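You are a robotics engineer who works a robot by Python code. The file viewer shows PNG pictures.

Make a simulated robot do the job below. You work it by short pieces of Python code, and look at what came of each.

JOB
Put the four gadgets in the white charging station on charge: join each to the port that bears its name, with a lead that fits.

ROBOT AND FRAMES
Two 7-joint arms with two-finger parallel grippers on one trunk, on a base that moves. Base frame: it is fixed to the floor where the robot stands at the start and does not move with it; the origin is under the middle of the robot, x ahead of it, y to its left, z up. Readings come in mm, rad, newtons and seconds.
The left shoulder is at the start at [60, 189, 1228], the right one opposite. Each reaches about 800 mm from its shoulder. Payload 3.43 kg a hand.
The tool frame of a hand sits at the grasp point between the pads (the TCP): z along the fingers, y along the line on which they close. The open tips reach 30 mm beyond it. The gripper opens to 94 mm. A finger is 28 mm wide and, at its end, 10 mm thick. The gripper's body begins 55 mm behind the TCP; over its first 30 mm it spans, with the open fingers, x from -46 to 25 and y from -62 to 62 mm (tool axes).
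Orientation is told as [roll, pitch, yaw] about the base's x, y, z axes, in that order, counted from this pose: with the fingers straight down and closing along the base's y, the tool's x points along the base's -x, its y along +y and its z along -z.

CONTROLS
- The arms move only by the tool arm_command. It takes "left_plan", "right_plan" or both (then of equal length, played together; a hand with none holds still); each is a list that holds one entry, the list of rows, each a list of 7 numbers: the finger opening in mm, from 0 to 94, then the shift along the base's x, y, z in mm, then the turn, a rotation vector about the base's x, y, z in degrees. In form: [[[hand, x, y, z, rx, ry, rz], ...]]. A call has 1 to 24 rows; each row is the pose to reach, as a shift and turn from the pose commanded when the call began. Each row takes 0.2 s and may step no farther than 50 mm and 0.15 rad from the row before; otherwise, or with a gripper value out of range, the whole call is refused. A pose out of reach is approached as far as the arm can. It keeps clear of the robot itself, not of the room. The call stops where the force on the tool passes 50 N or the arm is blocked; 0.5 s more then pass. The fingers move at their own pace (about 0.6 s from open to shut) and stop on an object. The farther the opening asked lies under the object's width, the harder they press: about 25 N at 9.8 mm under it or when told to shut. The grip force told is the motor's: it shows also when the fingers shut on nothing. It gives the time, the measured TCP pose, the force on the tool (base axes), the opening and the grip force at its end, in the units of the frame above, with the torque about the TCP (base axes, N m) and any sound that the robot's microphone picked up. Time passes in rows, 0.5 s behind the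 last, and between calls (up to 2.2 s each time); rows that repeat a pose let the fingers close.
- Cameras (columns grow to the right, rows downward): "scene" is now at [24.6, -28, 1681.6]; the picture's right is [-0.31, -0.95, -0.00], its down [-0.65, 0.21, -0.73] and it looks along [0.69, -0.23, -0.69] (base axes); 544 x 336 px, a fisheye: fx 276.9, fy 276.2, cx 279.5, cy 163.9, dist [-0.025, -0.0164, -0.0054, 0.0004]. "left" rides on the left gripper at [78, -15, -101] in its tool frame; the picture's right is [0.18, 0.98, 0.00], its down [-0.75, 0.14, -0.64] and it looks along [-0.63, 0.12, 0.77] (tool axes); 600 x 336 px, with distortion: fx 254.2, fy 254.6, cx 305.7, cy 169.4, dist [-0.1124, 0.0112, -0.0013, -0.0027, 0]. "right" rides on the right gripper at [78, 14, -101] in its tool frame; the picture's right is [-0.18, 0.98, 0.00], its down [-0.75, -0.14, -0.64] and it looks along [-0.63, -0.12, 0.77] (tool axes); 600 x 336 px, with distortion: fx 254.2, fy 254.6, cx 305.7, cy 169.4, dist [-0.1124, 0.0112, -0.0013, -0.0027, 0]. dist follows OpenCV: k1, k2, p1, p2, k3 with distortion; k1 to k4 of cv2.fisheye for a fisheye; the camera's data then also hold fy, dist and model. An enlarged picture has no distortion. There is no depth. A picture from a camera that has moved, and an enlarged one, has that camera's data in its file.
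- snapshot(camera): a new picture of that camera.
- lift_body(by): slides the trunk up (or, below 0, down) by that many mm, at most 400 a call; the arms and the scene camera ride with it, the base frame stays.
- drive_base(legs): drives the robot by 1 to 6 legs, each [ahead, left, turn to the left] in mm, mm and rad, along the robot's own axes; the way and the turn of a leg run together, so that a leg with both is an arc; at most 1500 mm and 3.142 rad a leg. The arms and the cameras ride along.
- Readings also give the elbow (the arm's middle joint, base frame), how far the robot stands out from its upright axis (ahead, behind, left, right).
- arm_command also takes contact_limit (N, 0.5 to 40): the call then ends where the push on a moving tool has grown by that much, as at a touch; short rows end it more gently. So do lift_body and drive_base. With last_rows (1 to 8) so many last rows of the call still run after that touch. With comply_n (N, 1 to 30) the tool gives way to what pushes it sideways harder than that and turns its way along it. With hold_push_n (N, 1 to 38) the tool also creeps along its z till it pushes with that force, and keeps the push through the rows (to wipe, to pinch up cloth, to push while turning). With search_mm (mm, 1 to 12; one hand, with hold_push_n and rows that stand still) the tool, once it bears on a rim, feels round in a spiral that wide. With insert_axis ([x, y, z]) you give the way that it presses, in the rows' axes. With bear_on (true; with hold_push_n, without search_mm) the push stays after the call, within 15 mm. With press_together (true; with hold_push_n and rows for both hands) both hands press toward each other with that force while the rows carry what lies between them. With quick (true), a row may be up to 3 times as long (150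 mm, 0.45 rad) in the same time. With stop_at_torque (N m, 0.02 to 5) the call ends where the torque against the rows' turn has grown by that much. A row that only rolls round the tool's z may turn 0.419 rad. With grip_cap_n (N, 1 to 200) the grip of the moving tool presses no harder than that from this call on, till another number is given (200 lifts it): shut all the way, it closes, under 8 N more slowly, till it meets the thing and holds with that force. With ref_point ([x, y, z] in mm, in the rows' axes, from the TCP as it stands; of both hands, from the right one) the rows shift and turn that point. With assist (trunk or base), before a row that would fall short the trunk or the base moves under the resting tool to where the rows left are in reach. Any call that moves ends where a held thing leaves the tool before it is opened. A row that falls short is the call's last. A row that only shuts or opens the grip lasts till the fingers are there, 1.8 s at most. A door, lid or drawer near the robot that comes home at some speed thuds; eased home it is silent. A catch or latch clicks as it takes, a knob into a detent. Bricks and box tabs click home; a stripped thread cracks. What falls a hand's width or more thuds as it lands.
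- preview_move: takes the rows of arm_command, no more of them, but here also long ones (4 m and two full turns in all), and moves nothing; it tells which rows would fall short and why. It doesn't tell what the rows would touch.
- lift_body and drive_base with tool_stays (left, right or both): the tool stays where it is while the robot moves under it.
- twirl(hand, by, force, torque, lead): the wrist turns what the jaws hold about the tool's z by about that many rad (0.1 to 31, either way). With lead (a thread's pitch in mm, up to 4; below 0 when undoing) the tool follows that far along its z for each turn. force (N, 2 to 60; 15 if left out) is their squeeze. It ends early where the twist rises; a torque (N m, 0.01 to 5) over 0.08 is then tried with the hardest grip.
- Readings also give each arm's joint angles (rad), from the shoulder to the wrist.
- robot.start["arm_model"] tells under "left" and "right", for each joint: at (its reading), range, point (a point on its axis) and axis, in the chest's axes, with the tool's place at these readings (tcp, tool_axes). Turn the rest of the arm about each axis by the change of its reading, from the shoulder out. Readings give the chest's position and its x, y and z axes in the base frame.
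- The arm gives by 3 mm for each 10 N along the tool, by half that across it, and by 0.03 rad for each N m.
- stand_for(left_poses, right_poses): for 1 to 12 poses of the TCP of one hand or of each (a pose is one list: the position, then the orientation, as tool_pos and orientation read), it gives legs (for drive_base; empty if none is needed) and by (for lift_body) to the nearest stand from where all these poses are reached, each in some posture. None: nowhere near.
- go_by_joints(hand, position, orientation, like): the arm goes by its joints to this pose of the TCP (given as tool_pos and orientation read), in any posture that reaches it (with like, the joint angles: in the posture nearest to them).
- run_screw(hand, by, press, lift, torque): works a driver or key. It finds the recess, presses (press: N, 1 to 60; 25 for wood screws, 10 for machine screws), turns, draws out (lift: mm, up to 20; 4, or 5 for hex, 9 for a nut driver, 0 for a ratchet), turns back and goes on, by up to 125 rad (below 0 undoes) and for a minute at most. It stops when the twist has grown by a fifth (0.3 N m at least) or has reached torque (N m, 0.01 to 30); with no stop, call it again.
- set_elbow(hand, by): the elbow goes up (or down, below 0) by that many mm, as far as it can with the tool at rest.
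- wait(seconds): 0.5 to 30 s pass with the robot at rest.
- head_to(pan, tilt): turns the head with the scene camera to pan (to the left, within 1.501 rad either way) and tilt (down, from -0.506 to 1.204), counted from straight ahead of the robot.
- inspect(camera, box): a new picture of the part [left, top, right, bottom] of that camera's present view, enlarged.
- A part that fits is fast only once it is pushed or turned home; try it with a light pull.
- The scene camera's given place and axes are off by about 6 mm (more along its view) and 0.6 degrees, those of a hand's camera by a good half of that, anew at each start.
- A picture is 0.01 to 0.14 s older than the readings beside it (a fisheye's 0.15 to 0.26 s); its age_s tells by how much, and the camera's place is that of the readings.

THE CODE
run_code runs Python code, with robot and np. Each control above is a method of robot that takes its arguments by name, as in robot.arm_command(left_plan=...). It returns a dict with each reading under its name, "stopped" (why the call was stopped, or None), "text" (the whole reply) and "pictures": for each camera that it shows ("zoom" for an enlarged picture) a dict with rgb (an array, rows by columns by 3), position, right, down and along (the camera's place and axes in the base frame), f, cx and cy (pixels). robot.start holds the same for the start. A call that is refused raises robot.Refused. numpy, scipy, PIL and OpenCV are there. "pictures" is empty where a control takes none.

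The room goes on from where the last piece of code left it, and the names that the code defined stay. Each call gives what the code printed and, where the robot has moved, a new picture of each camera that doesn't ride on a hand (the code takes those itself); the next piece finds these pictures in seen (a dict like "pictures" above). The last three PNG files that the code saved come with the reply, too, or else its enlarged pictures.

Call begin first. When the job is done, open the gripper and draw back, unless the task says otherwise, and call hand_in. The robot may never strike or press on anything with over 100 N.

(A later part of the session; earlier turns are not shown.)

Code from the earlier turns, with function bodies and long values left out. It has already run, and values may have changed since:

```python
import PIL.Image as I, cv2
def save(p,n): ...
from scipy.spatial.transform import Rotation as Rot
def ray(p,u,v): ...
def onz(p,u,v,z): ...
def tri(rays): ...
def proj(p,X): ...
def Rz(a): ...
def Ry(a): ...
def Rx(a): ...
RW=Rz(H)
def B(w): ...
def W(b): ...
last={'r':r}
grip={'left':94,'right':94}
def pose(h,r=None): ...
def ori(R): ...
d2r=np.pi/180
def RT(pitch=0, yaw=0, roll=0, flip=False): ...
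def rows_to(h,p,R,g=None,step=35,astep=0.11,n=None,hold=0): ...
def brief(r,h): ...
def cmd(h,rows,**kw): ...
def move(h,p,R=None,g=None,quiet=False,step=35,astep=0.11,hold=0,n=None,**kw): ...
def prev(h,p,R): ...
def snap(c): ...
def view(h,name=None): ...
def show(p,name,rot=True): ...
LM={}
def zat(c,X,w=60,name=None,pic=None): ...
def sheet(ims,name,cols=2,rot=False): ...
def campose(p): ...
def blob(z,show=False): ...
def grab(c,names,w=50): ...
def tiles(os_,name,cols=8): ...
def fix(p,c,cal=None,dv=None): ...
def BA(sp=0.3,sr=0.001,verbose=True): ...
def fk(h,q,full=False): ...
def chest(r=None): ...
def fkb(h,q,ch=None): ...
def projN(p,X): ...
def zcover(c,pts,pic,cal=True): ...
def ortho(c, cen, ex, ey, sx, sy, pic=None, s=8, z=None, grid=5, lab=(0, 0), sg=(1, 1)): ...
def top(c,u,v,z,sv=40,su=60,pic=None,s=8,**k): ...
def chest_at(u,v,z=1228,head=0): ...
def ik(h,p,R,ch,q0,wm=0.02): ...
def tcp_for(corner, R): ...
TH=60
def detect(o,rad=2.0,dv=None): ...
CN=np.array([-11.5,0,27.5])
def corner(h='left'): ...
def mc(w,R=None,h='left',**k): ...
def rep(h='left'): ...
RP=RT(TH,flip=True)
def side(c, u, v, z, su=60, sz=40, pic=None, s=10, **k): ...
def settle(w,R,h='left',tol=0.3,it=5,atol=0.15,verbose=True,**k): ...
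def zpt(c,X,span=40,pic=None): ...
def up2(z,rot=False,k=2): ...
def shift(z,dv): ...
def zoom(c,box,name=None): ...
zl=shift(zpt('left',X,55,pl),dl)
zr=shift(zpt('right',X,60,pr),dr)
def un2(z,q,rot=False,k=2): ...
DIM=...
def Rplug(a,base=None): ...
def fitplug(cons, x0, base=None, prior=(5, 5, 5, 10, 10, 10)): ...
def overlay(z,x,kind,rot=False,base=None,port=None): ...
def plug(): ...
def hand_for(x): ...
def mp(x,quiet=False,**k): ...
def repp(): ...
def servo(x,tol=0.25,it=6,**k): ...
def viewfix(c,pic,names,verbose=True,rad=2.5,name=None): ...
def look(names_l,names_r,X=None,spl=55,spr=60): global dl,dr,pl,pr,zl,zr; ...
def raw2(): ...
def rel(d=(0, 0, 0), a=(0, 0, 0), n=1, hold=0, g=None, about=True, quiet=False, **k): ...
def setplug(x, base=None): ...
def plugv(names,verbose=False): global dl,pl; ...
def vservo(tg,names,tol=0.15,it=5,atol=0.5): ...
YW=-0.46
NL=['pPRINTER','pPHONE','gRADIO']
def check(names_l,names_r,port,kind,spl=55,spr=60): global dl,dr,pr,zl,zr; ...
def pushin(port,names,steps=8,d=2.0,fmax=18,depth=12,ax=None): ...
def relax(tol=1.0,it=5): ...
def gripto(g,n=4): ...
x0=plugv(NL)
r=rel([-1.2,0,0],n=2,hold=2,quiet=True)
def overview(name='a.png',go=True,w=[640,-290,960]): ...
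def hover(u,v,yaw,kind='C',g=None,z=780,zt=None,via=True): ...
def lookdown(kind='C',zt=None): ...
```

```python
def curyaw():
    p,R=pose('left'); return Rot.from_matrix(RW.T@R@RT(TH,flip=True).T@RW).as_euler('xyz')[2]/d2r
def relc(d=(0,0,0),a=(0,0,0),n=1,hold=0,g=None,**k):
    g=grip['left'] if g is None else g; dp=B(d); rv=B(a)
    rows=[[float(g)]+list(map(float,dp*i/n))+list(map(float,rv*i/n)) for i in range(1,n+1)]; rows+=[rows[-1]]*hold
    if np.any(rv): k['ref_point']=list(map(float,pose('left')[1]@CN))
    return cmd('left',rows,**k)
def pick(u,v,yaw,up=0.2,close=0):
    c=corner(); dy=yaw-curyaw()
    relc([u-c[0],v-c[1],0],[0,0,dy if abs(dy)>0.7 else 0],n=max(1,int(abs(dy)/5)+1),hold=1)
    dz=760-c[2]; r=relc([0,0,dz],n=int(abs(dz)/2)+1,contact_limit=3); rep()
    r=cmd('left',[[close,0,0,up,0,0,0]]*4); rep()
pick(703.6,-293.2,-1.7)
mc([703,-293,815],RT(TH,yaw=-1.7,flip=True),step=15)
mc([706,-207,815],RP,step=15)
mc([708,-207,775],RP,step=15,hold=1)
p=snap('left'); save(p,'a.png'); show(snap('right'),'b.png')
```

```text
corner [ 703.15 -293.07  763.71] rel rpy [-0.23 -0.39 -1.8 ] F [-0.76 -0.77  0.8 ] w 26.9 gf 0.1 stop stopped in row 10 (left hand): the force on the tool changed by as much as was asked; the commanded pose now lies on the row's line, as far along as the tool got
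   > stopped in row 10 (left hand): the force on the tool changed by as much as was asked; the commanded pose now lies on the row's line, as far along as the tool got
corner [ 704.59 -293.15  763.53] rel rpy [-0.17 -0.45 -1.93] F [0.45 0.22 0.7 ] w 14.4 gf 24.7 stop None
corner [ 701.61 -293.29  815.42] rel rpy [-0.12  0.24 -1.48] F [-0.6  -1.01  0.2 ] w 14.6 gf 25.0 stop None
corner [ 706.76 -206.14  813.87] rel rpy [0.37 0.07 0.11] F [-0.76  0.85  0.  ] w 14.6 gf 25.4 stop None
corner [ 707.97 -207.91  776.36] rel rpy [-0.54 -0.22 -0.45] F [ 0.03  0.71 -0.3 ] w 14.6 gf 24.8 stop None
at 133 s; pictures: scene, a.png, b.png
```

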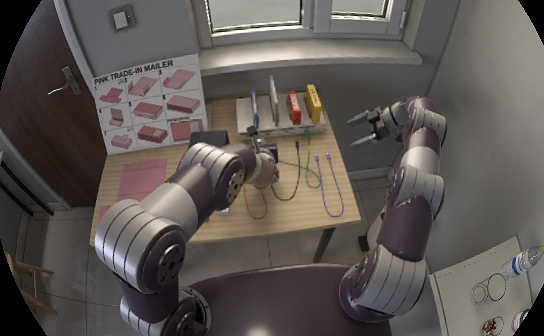

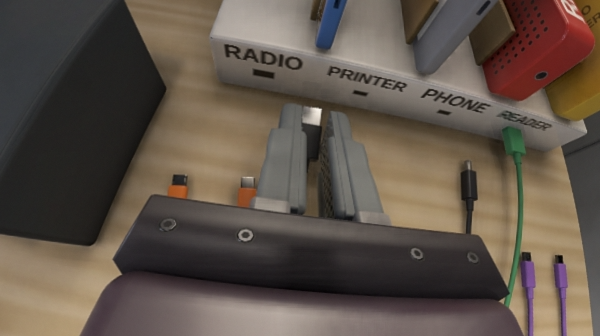

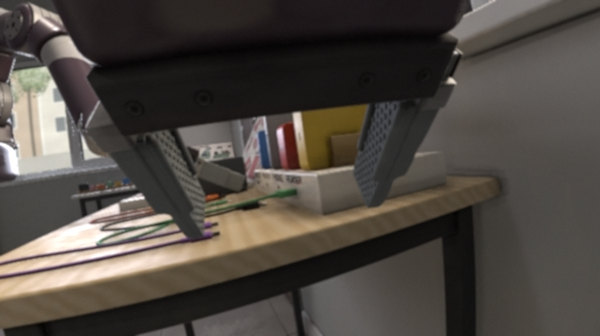

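```python
def putdown(g):
    c=corner(); dz=760-c[2]; r=relc([0,0,dz],n=int(abs(dz)/2)+1,contact_limit=3); rep()
    gripto(g); relc([0,0,30],n=2)
putdown(24)
def overview(name='a.png',w=[610,-270,925]):
    c=corner(); R=pose('left')[1]
    move('left',tcp_for(B([c[0]-10,c[1],max(c[2],860)]),R),R,quiet=True)
    mc(w,RT(50,flip=True),g=94,hold=1)
    p=snap('left'); save(p,'b.png')
    ims=[[top('left',u,v,764,180,100,pic=p,s=3.4,grid=10) for v in(-200,-380)] for u in(710,610)]
    I.fromarray(np.vstack([np.hstack(r) for r in ims])).save(name)
    zoom('scene',[225,105,355,235],'c.png')
    return p
p=overview(w=[590,-240,915])
```

```text
corner [ 706.73 -207.48  765.56] rel rpy [-0.54 -0.22 -0.45] F [-0.14 -0.18  1.4 ] w 14.6 gf 24.7 stop stopped in row 7 (left hand): the force on the tool changed by as much as was asked; the commanded pose now lies on the row's line, as far along as the tool got
   > stopped in row 7 (left hand): the force on the tool changed by as much as was asked; the commanded pose now lies on the row's line, as far along as the tool got
corner [ 590.24 -239.95  913.87] rel rpy [0.11 9.75 0.18] F [-0.04 -0.2  -0.3 ] w 93.7 gf 0.1 stop None
at 139 s; pictures: scene, b.png, a.png, c.png
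```

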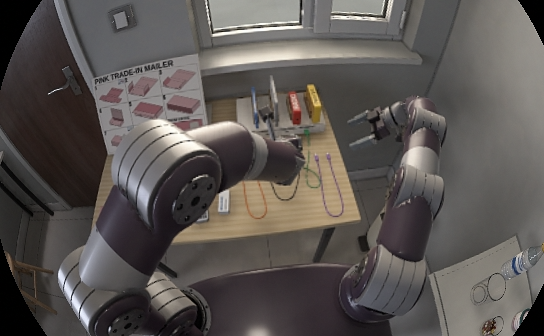

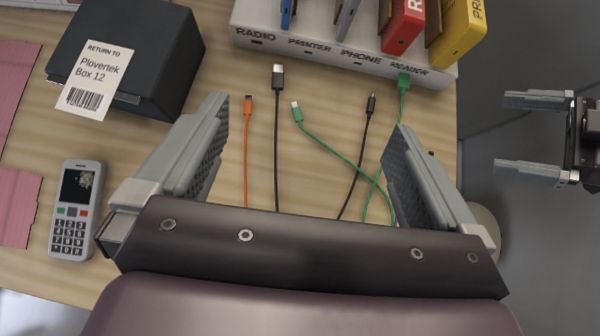

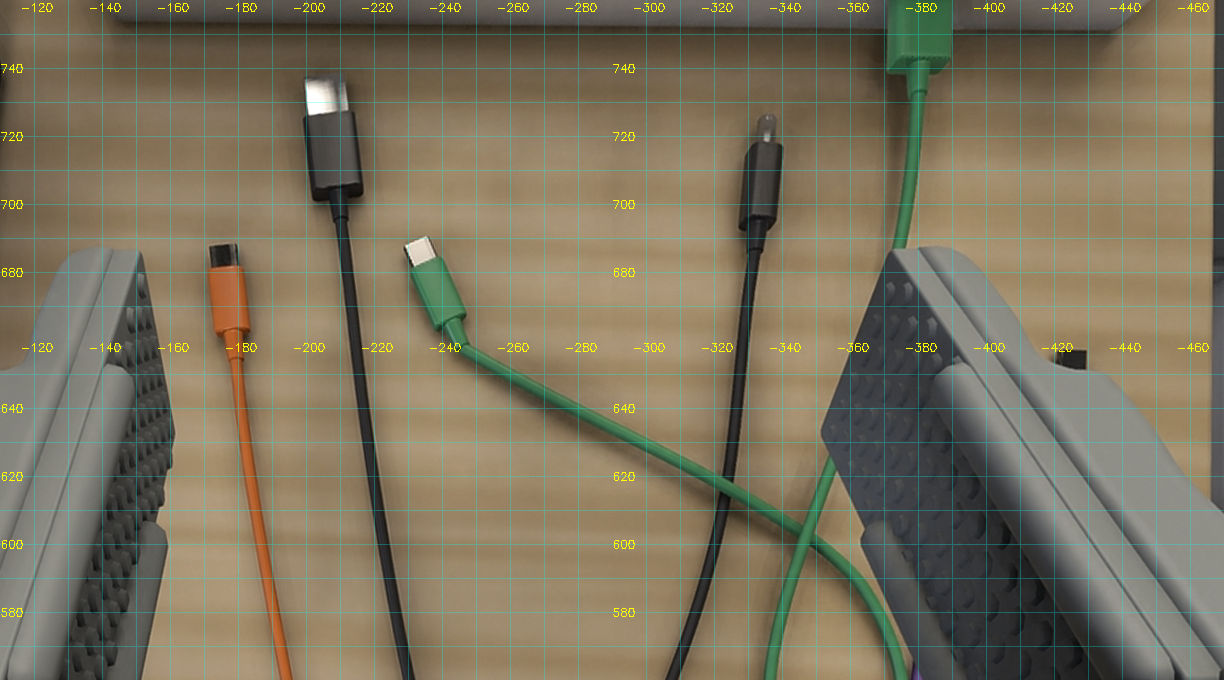

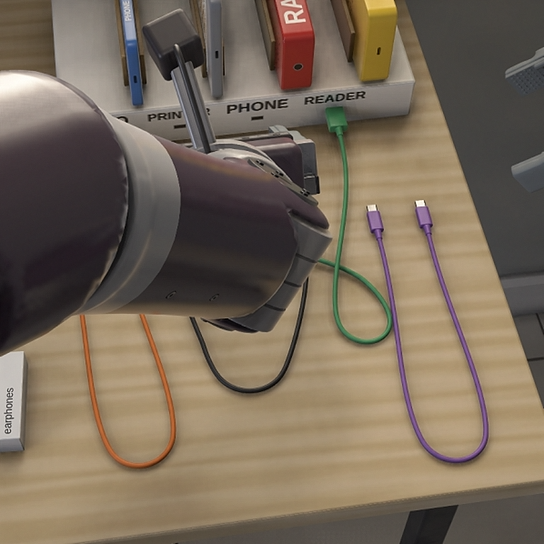

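```python
hover(665.5,-177,5,'C')
```

```text
corner [ 664.5  -175.61  779.96] rel rpy [-0.26 -0.22  5.03] F [-0.2  -1.08  0.1 ] w 21.9 gf 0.1 stop None
[-0.585, 0.332, 1.353, 1.042, 0.904, -0.754, 2.775]
at 143 s; pictures: scene, b.png, a.png
```

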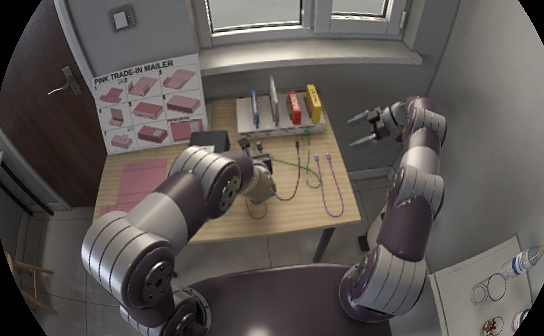

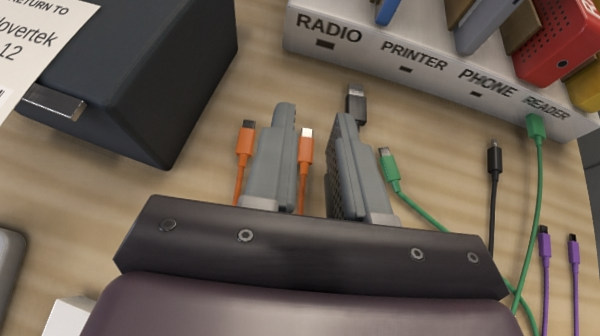

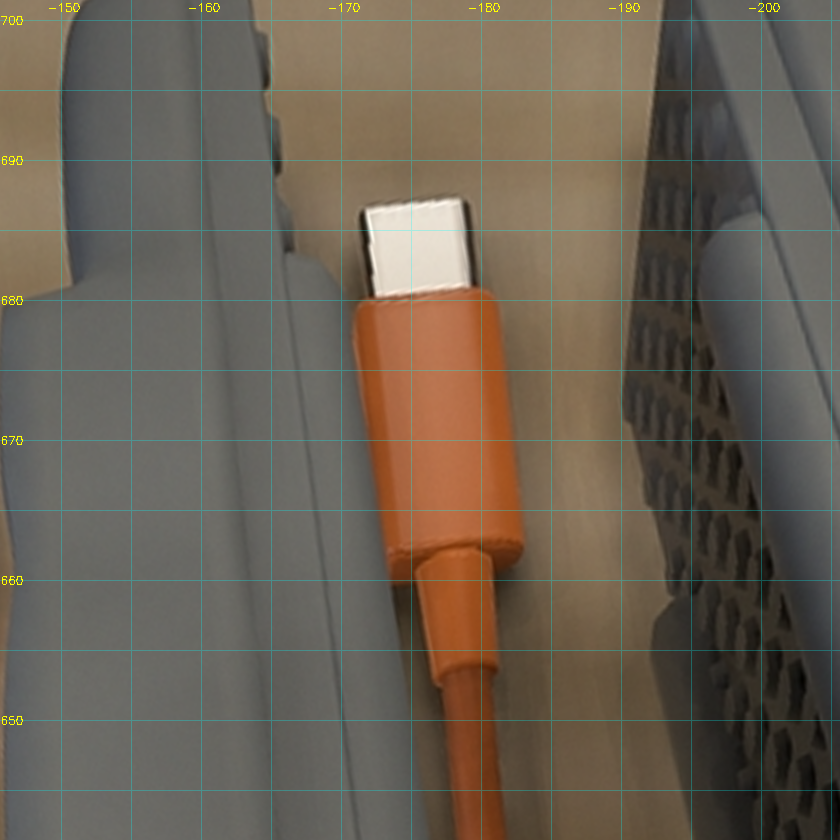

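```python
pick(666.6,-177.4,5.7)
relc([0,0,25],n=2,hold=1); rep()
look([],[],X=corner()+[14,1,1],spl=45,spr=60); raw2()
```

```text
corner [ 667.85 -178.56  764.02] rel rpy [-0.17 -0.1   5.01] F [-0.47  0.19  0.4 ] w 21.8 gf 0.0 stop stopped in row 10 (left hand): the force on the tool changed by as much as was asked; the commanded pose now lies on the row's line, as far along as the tool got
   > stopped in row 10 (left hand): the force on the tool changed by as much as was asked; the commanded pose now lies on the row's line, as far along as the tool got
corner [ 667.85 -178.16  764.14] rel rpy [-0.14 -0.16  4.94] F [-0.65  0.33 -0.2 ] w 9.4 gf 25.5 stop None
corner [ 667.   -178.91  788.04] rel rpy [-0.14 -0.16  4.94] F [ 0.33  0.14 -1.  ] w 9.4 gf 24.7 stop None
at 148 s; pictures: scene, a.png, b.png
```

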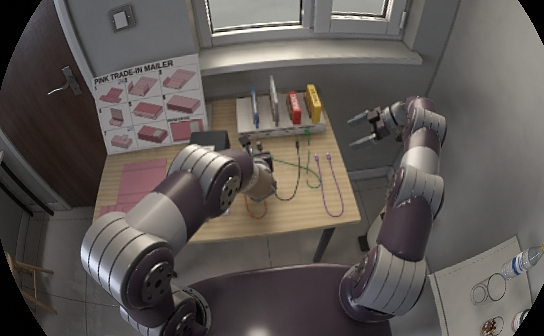

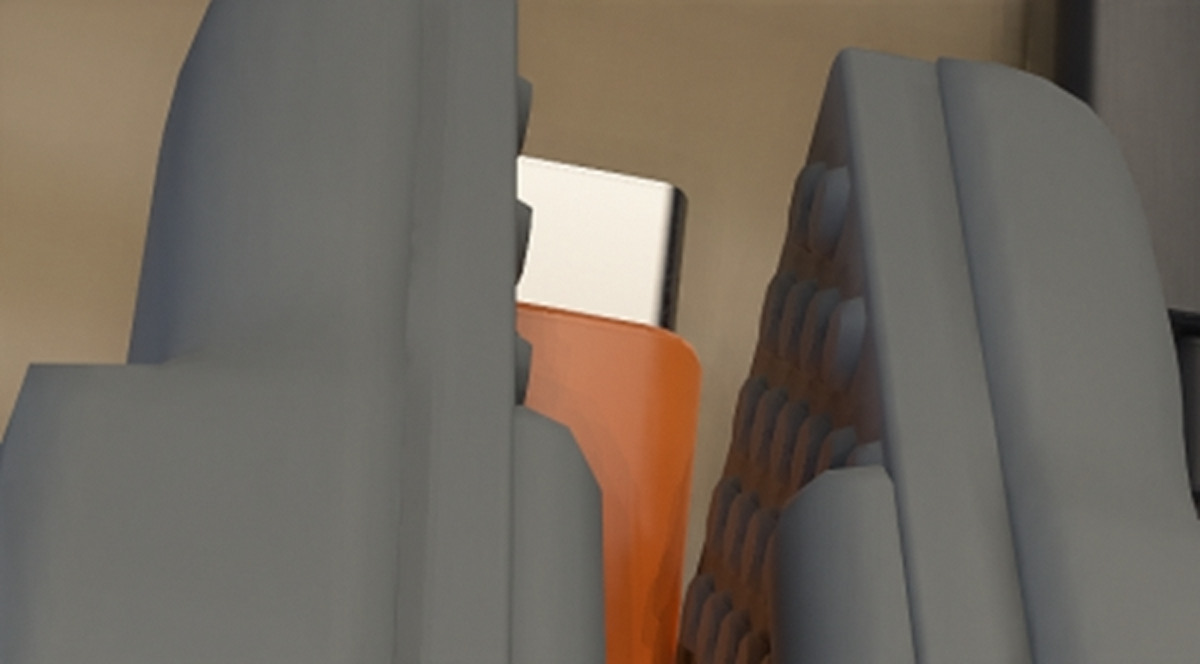

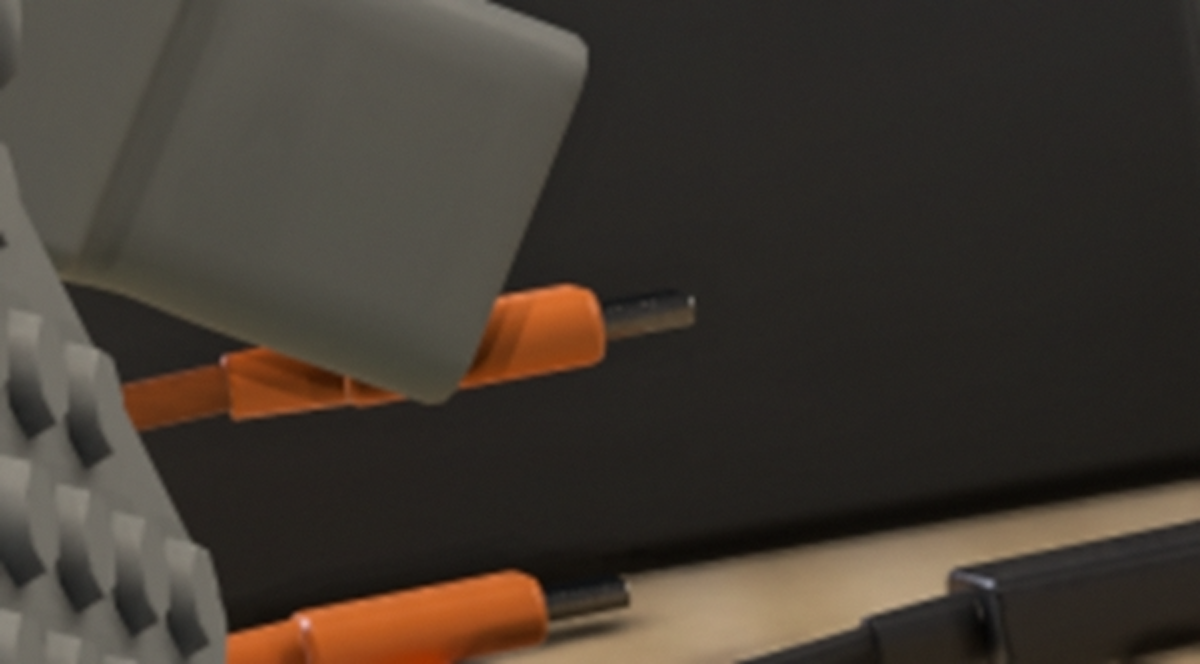

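```python
mc([675,-185,825],RT(TH,yaw=3,flip=True),step=20)
mc([712,-305.9,825],RP,step=20)
mc([721,-305.9,779],RT(TH,yaw=-0.5,flip=True),step=15,hold=1,contact_limit=5)
NL=['pRADIO','pPRINTER','gRADIO']
look(NL+['pPHONE'],['pPHONE'],X=corner()+[22,0,1],spl=45,spr=50); raw2()
```

```text
corner [ 674.43 -184.6   825.57] rel rpy [-0.06  0.07  2.91] F [-0.44 -0.73  0.4 ] w 9.4 gf 24.9 stop None
corner [ 713.43 -306.06  825.69] rel rpy [0.06 0.01 0.31] F [-0.84 -0.15  0.4 ] w 9.4 gf 25.1 stop None
corner [ 722.64 -306.12  777.46] rel rpy [-0.23 -0.22 -0.53] F [ 0.13  0.69 -0.1 ] w 9.4 gf 24.8 stop None
left dv [-0.07  0.34 -2.06 -1.14  0.31  1.05] res [ 0.11  0.1  -0.27 -0.05 -0.09  0.11  0.2  -0.14]
right dv [ 0.46 -0.06 -0.12 -0.63 -0.18 -2.85] res [-0.04 -0.01]
at 153 s; pictures: scene, c.png, a.png, b.png
```

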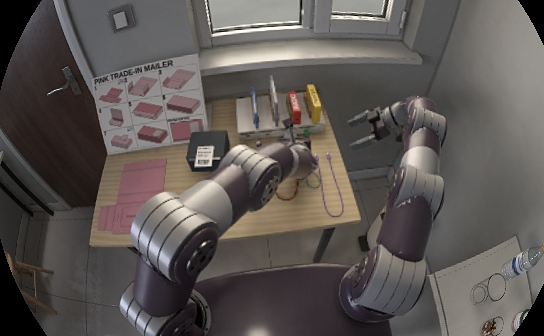

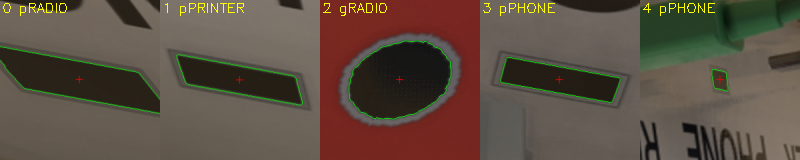

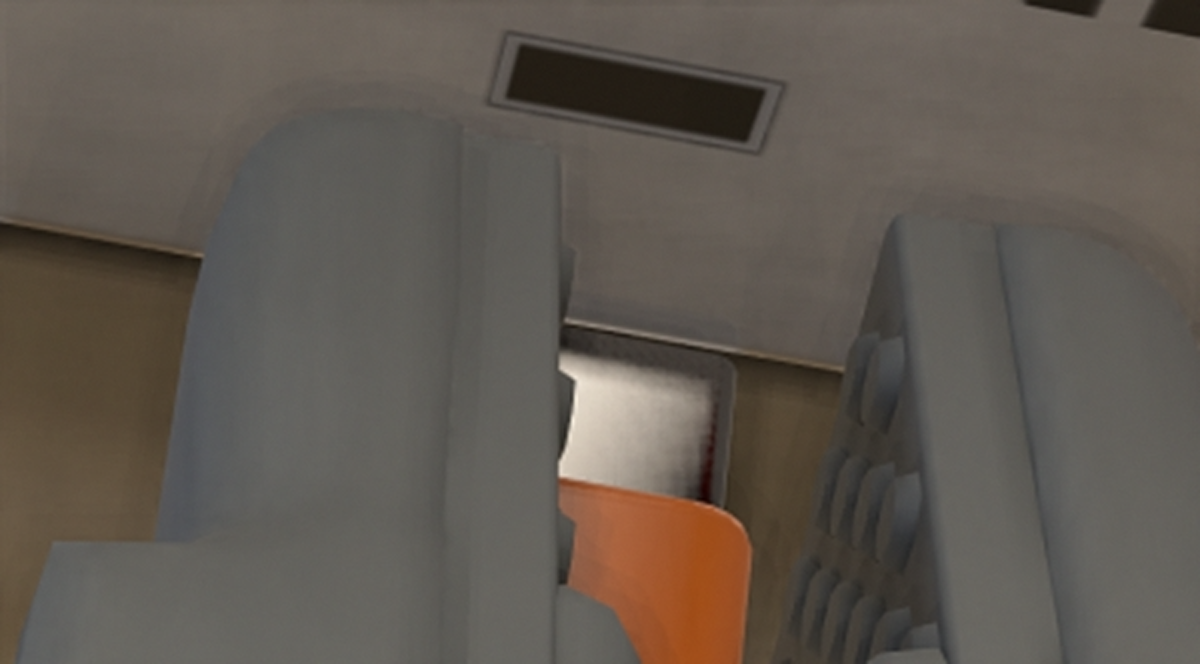

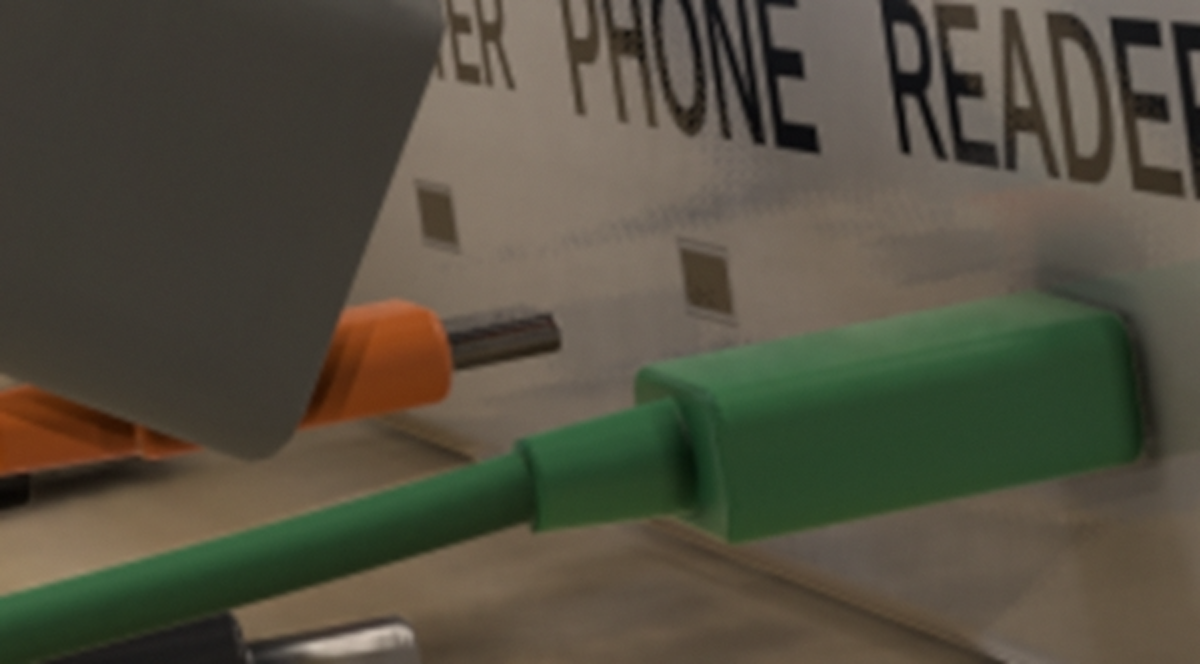

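```python
FT=((0,3,1.2),(0,-3,1.2)); RS=((0,-4.12,0.1),(-6,-4.12,0.1)); BT=((-6.9,3,2.95),(-6.9,-3,2.95)); BR=((-8,-5.2,0.5),(-20,-5.2,0.5))
NB=((0,-3.1,-1.2),(-6,-3.1,-1.2)); BB=((-8,-4,-2.95),(-20,-4,-2.95))
cons=[(zl,0,(570,323),*FT),(zl,0,(720,353),*FT),(zl,0,(735,385),*RS),(zl,0,(726,505),*RS),(zl,0,(565,478),*BT),(zl,0,(700,501),*BT),(zl,0,(752,560),*BR),(zl,0,(743,660),*BR),
(zr,1,(560,335),(0,-4.12,0)),(zr,1,(455,370),*NB),(zr,1,(555,350),*NB),(zr,1,(305,427),*BB),(zr,1,(435,403),*BB)]
x=fitplug(cons,list(corner()+[21,0,-1])+[0,0,-0.5],prior=(5,5,5,5,5,2)); setplug(x)
sheet([overlay(zl,x,'C',port=LM['pPHONE']),overlay(zr,x,'C',True,port=LM['pPHONE'])],'b.png',1)
PT=W(LM['pPHONE']); print(PT)
vservo([PT[0]-3,PT[1],PT[2],0,0,YW],NL,atol=0.7)
check(NL,['pPRINTER'],'pPHONE','C',45,50)
```

```text
plug [ 742.16 -306.73  779.02    0.21   -0.08   -0.21] res [-0.28 -0.15  0.06 -0.01  0.3   0.3  -0.01 -0.    0.2   0.16 -0.04  0.03  0.16  0.11]
[ 753.36 -305.9   779.76]
  e [ 8.22  0.83  0.71 -0.2   0.07 -0.23]
  e [ 0.62  0.31  0.08 -0.25  0.   -0.3 ]
  e [-0.17  0.3  -0.1  -0.14  0.07 -0.21]
  e [-0.09  0.33 -0.22 -0.14  0.06 -0.19]
  e [ 0.56 -0.99 -0.19 -0.15  0.19 -0.22]
  e [-0.32 -0.11  0.44 -0.17  0.02 -0.22]
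plugv [ 750.68 -305.79  779.32    0.18   -0.02   -0.23] to port [ 2.68 -0.11  0.44]
at 156 s; pictures: scene, b.png, a.png
```

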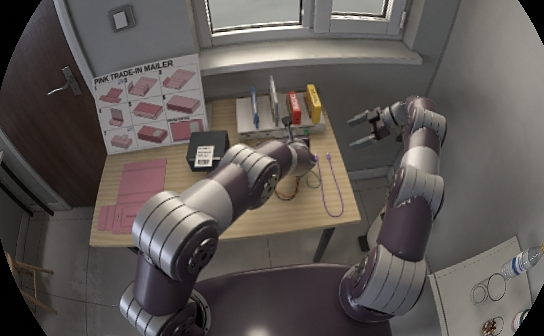

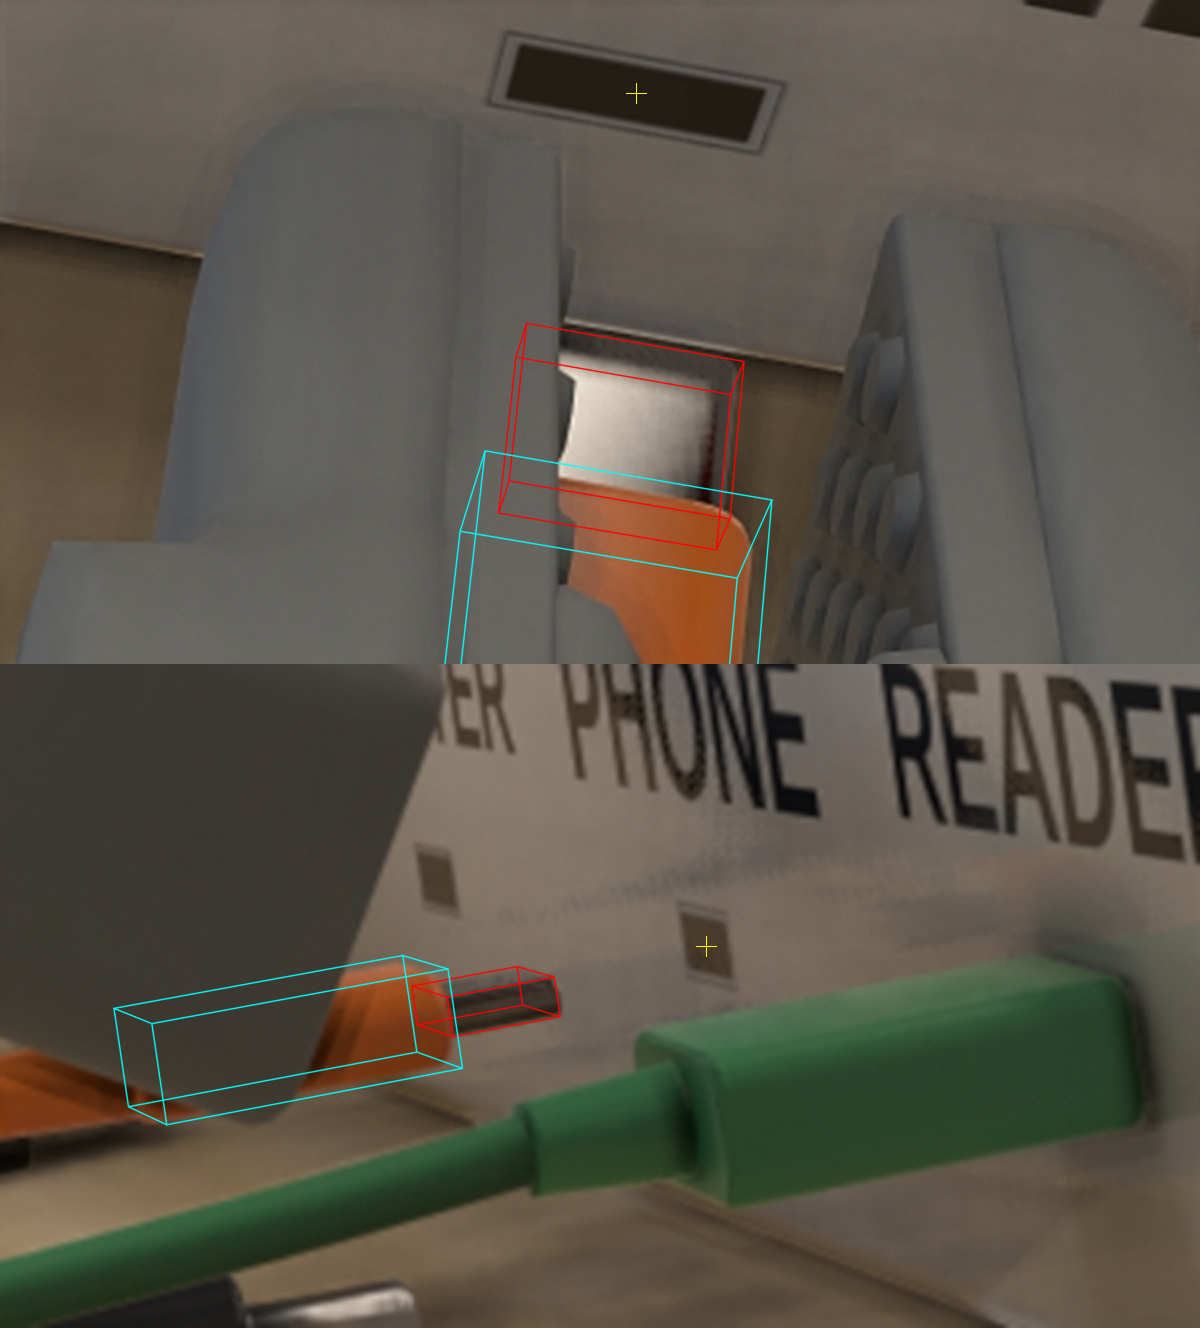

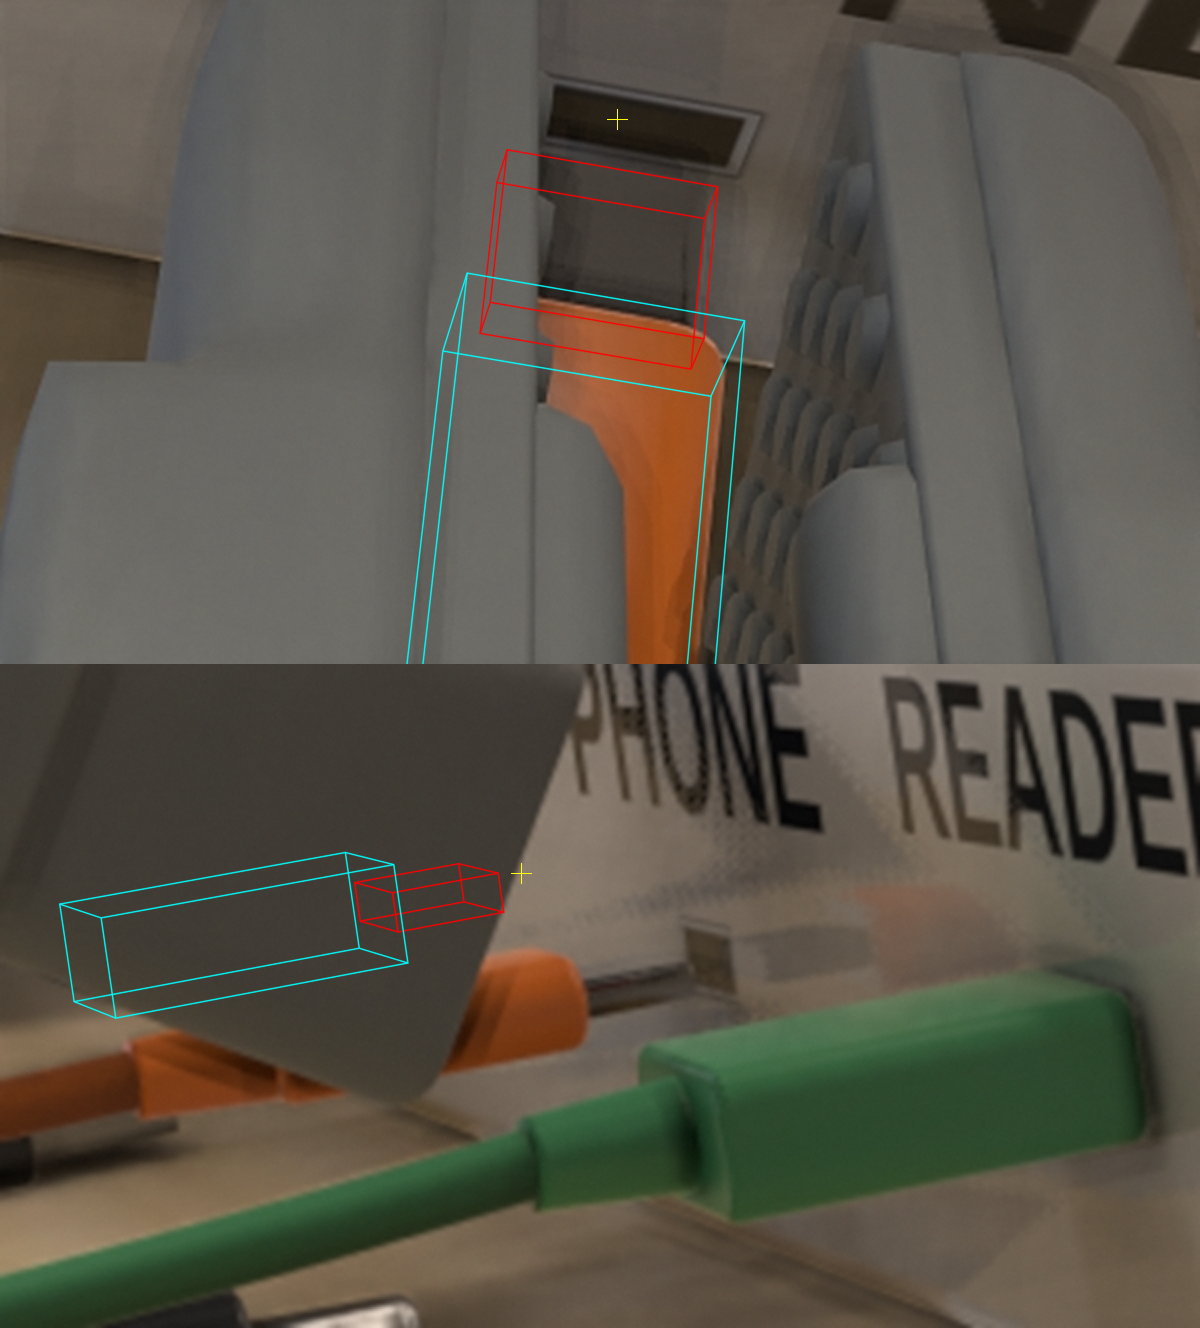

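```python
rel([1.5,-0.1,0.4],n=2,hold=1,contact_limit=5); print(plugv(NL)[:3]-PT)
pushin('pPHONE',NL,steps=9,d=1.5,fmax=16,depth=6.5)
check(NL,[],'pPHONE','C',45,50)
```

```text
plug [ 750.77 -307.04  782.02    0.27   -0.11   -0.16] F [0.15 0.28 0.  ] w 9.4 gf 24.9 stop False
[-1.55  0.15 -0.44]
depth [-0.54 -0.53 -0.25] ang [ 0.16 -0.01 -0.28] F [-1.45 -0.13  1.1 ] w 9.4 []
depth [ 0.48 -0.55 -0.23] ang [ 0.2   0.06 -0.24] F [-2.67 -1.74  0.2 ] w 9.4 []
depth [ 0.75 -0.5  -0.24] ang [ 0.22  0.22 -0.38] F [-4.95 -1.41  1.4 ] w 9.4 []
depth [ 1.02 -0.38 -0.24] ang [ 0.25  0.3  -0.41] F [-7.72 -0.48  1.4 ] w 9.4 []
depth [ 1.58 -0.25 -0.31] ang [ 0.32  0.48 -0.41] F [-9.2 -0.2  1. ] w 9.4 []
depth [ 2.64 -0.19 -0.25] ang [ 0.29  0.51 -0.37] F [-12.89   0.7    1.4 ] w 9.4 []
depth [ 3.22 -0.23 -0.68] ang [ 0.33  0.7  -0.31] F [-15.02  -0.33   1.3 ] w 9.4 []
depth [ 3.63 -0.22 -0.7 ] ang [ 0.31  0.93 -0.38] F [-15.71  -0.2    0.4 ] w 9.4 []
depth [ 5.32 -0.2  -1.03] ang [ 0.35  0.68 -0.23] F [-17.7    1.09   0.  ] w 9.4 []
plugv [ 758.67 -306.1   778.74    0.34    0.68   -0.24] to port [-5.31  0.2   1.02]
at 165 s; pictures: scene, a.png
```

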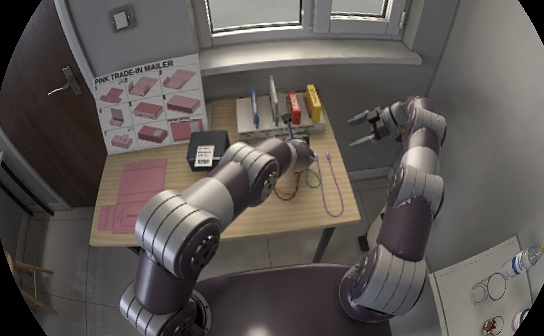

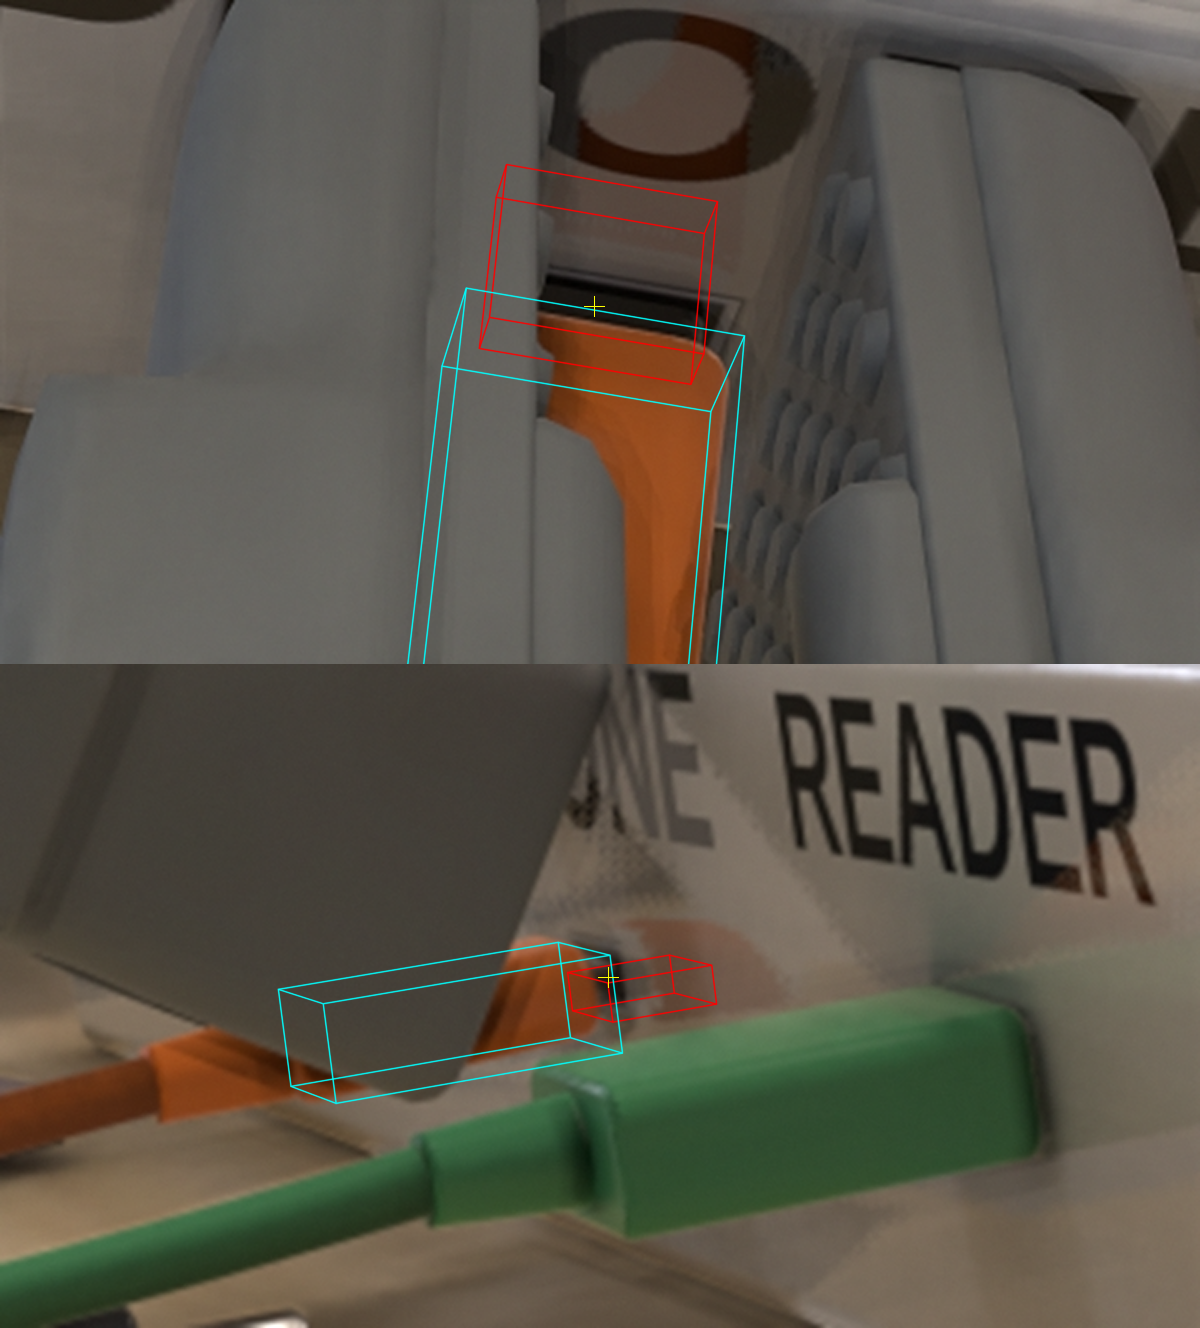

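```python
relax(); print(plugv(NL)[:3]-PT)
gripto(17); rel([-3,0,-3],hold=1,quiet=True)
look(NL,[],X=PT-[8,0,0],spl=45,spr=50); raw2()
```

```text
relaxed [ 1.62 -1.12  0.4 ]
[ 5.3  -0.19 -0.93]
left dv [ 1.15  0.42  0.62 -0.8  -0.77  0.18] res [ 0.09 -0.23 -0.08  0.39 -0.02 -0.22]
at 174 s; pictures: scene, c.png, a.png, b.png
```

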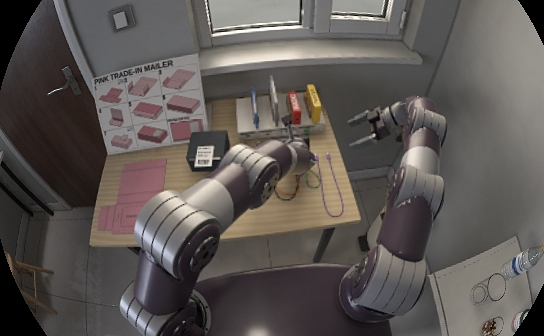

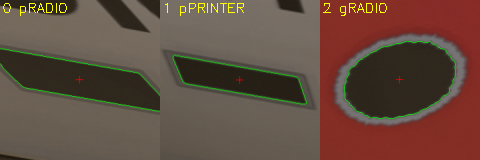

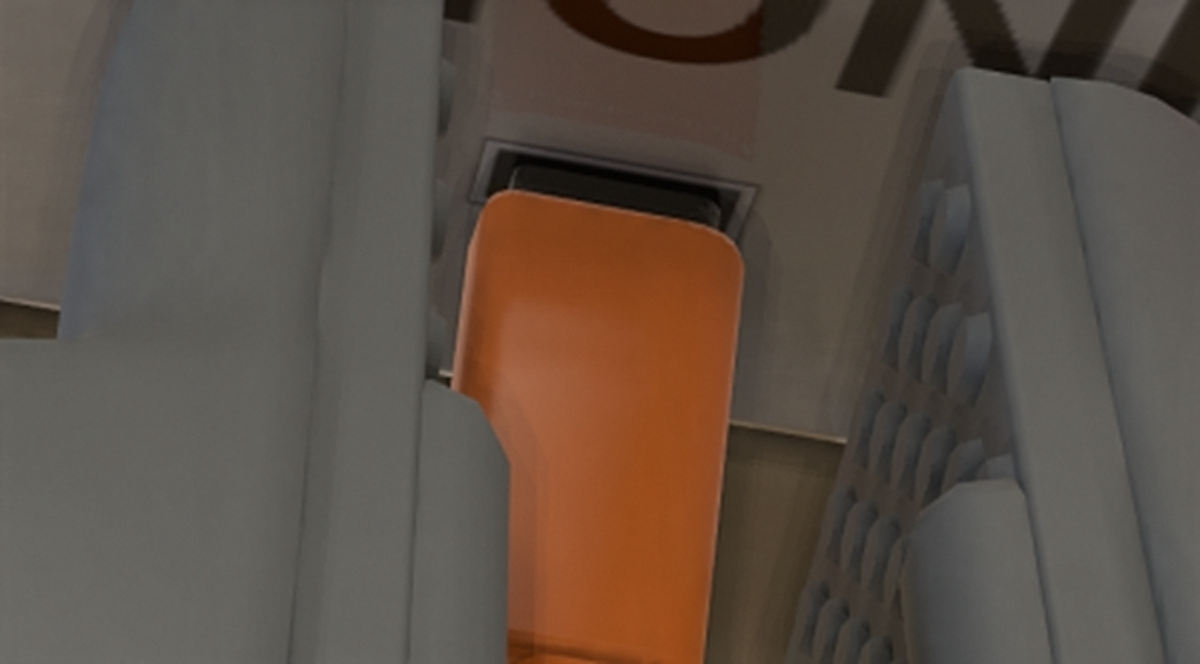

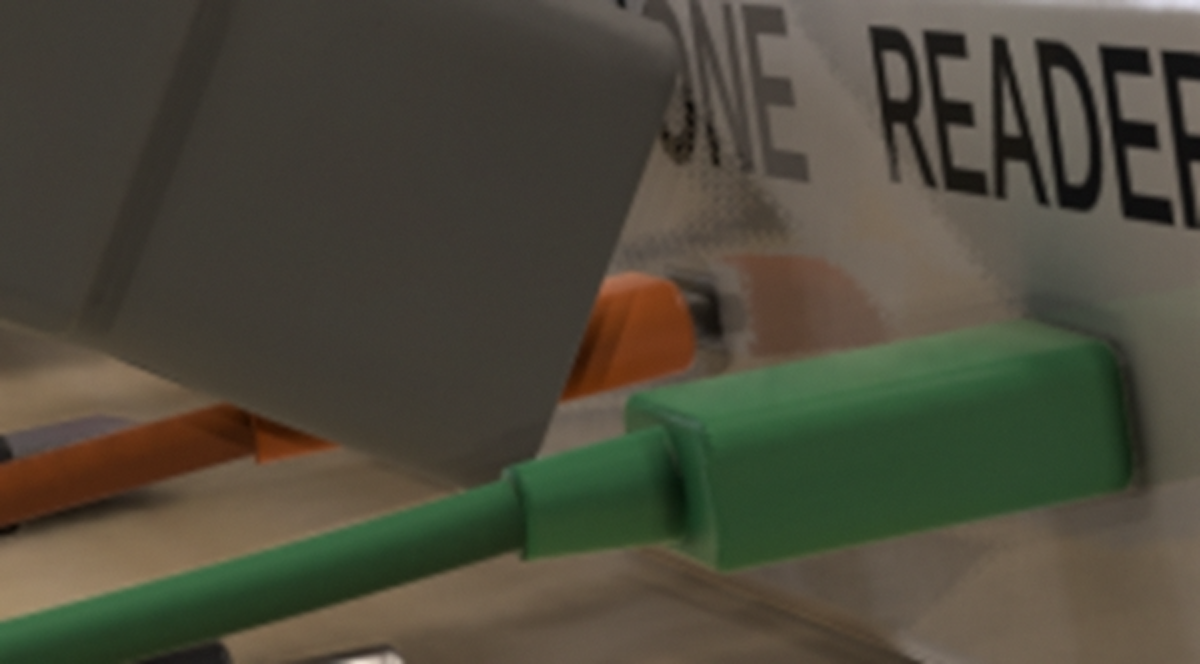

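```python
def push2(names,steps=8,d=1.5,fmax=22,ax=None,lift=0.0):
    ax=np.array([1,np.tan(YW*d2r),0]) if ax is None else np.array(ax)
    x0=plugv(names)
    for i in range(steps):
        r=rel(ax*d+[0,0,lift],n=2,hold=2,quiet=True); F=W(r['left_wrist_force']); x=plugv(names)
        print('moved',x[:3]-x0[:3],'F',F,'w',r['left_gripper_width'],[l for l in r['text'].split('\n') if 'sound' in l or 'click' in l or 'stopped' in l])
        if -F[0]>fmax or r['stopped']: break
gripto(0); repp()
push2(NL,steps=9,fmax=20,lift=0.15)
look(NL,[],X=PT-[8,0,0],spl=45,spr=50); raw2()
```

```text
plug [ 755.05 -306.02  778.6     0.47    0.06   -0.1 ] F [0.13 0.69 0.5 ] w 9.6 gf 24.9 stop False
moved [ 0.01 -0.05 -0.03] F [-2.11  0.7   0.7 ] w 9.6 []
moved [ 0.08 -0.22 -0.12] F [-6.52  1.02  1.6 ] w 9.6 []
moved [ 0.14 -0.35 -0.16] F [-10.06   1.69   1.  ] w 9.5 []
moved [ 0.32 -0.59 -0.64] F [-11.43   0.93   2.3 ] w 9.5 []
moved [ 1.94 -0.64 -0.44] F [-12.02  -0.08   0.9 ] w 9.5 []
moved [ 2.12 -0.63 -0.43] F [-14.43  -0.44   2.5 ] w 9.5 []
moved [ 2.8  -0.57 -1.1 ] F [-18.53   1.04   1.  ] w 9.6 []
moved [ 2.83 -0.57 -1.12] F [-22.3    0.43   0.4 ] w 9.6 []
left dv [ 0.43  0.22  0.15 -1.48 -0.53 -1.44] res [ 0.24 -0.19 -0.34  0.26  0.09 -0.11]
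at 182 s; pictures: scene, c.png, a.png, b.png
```

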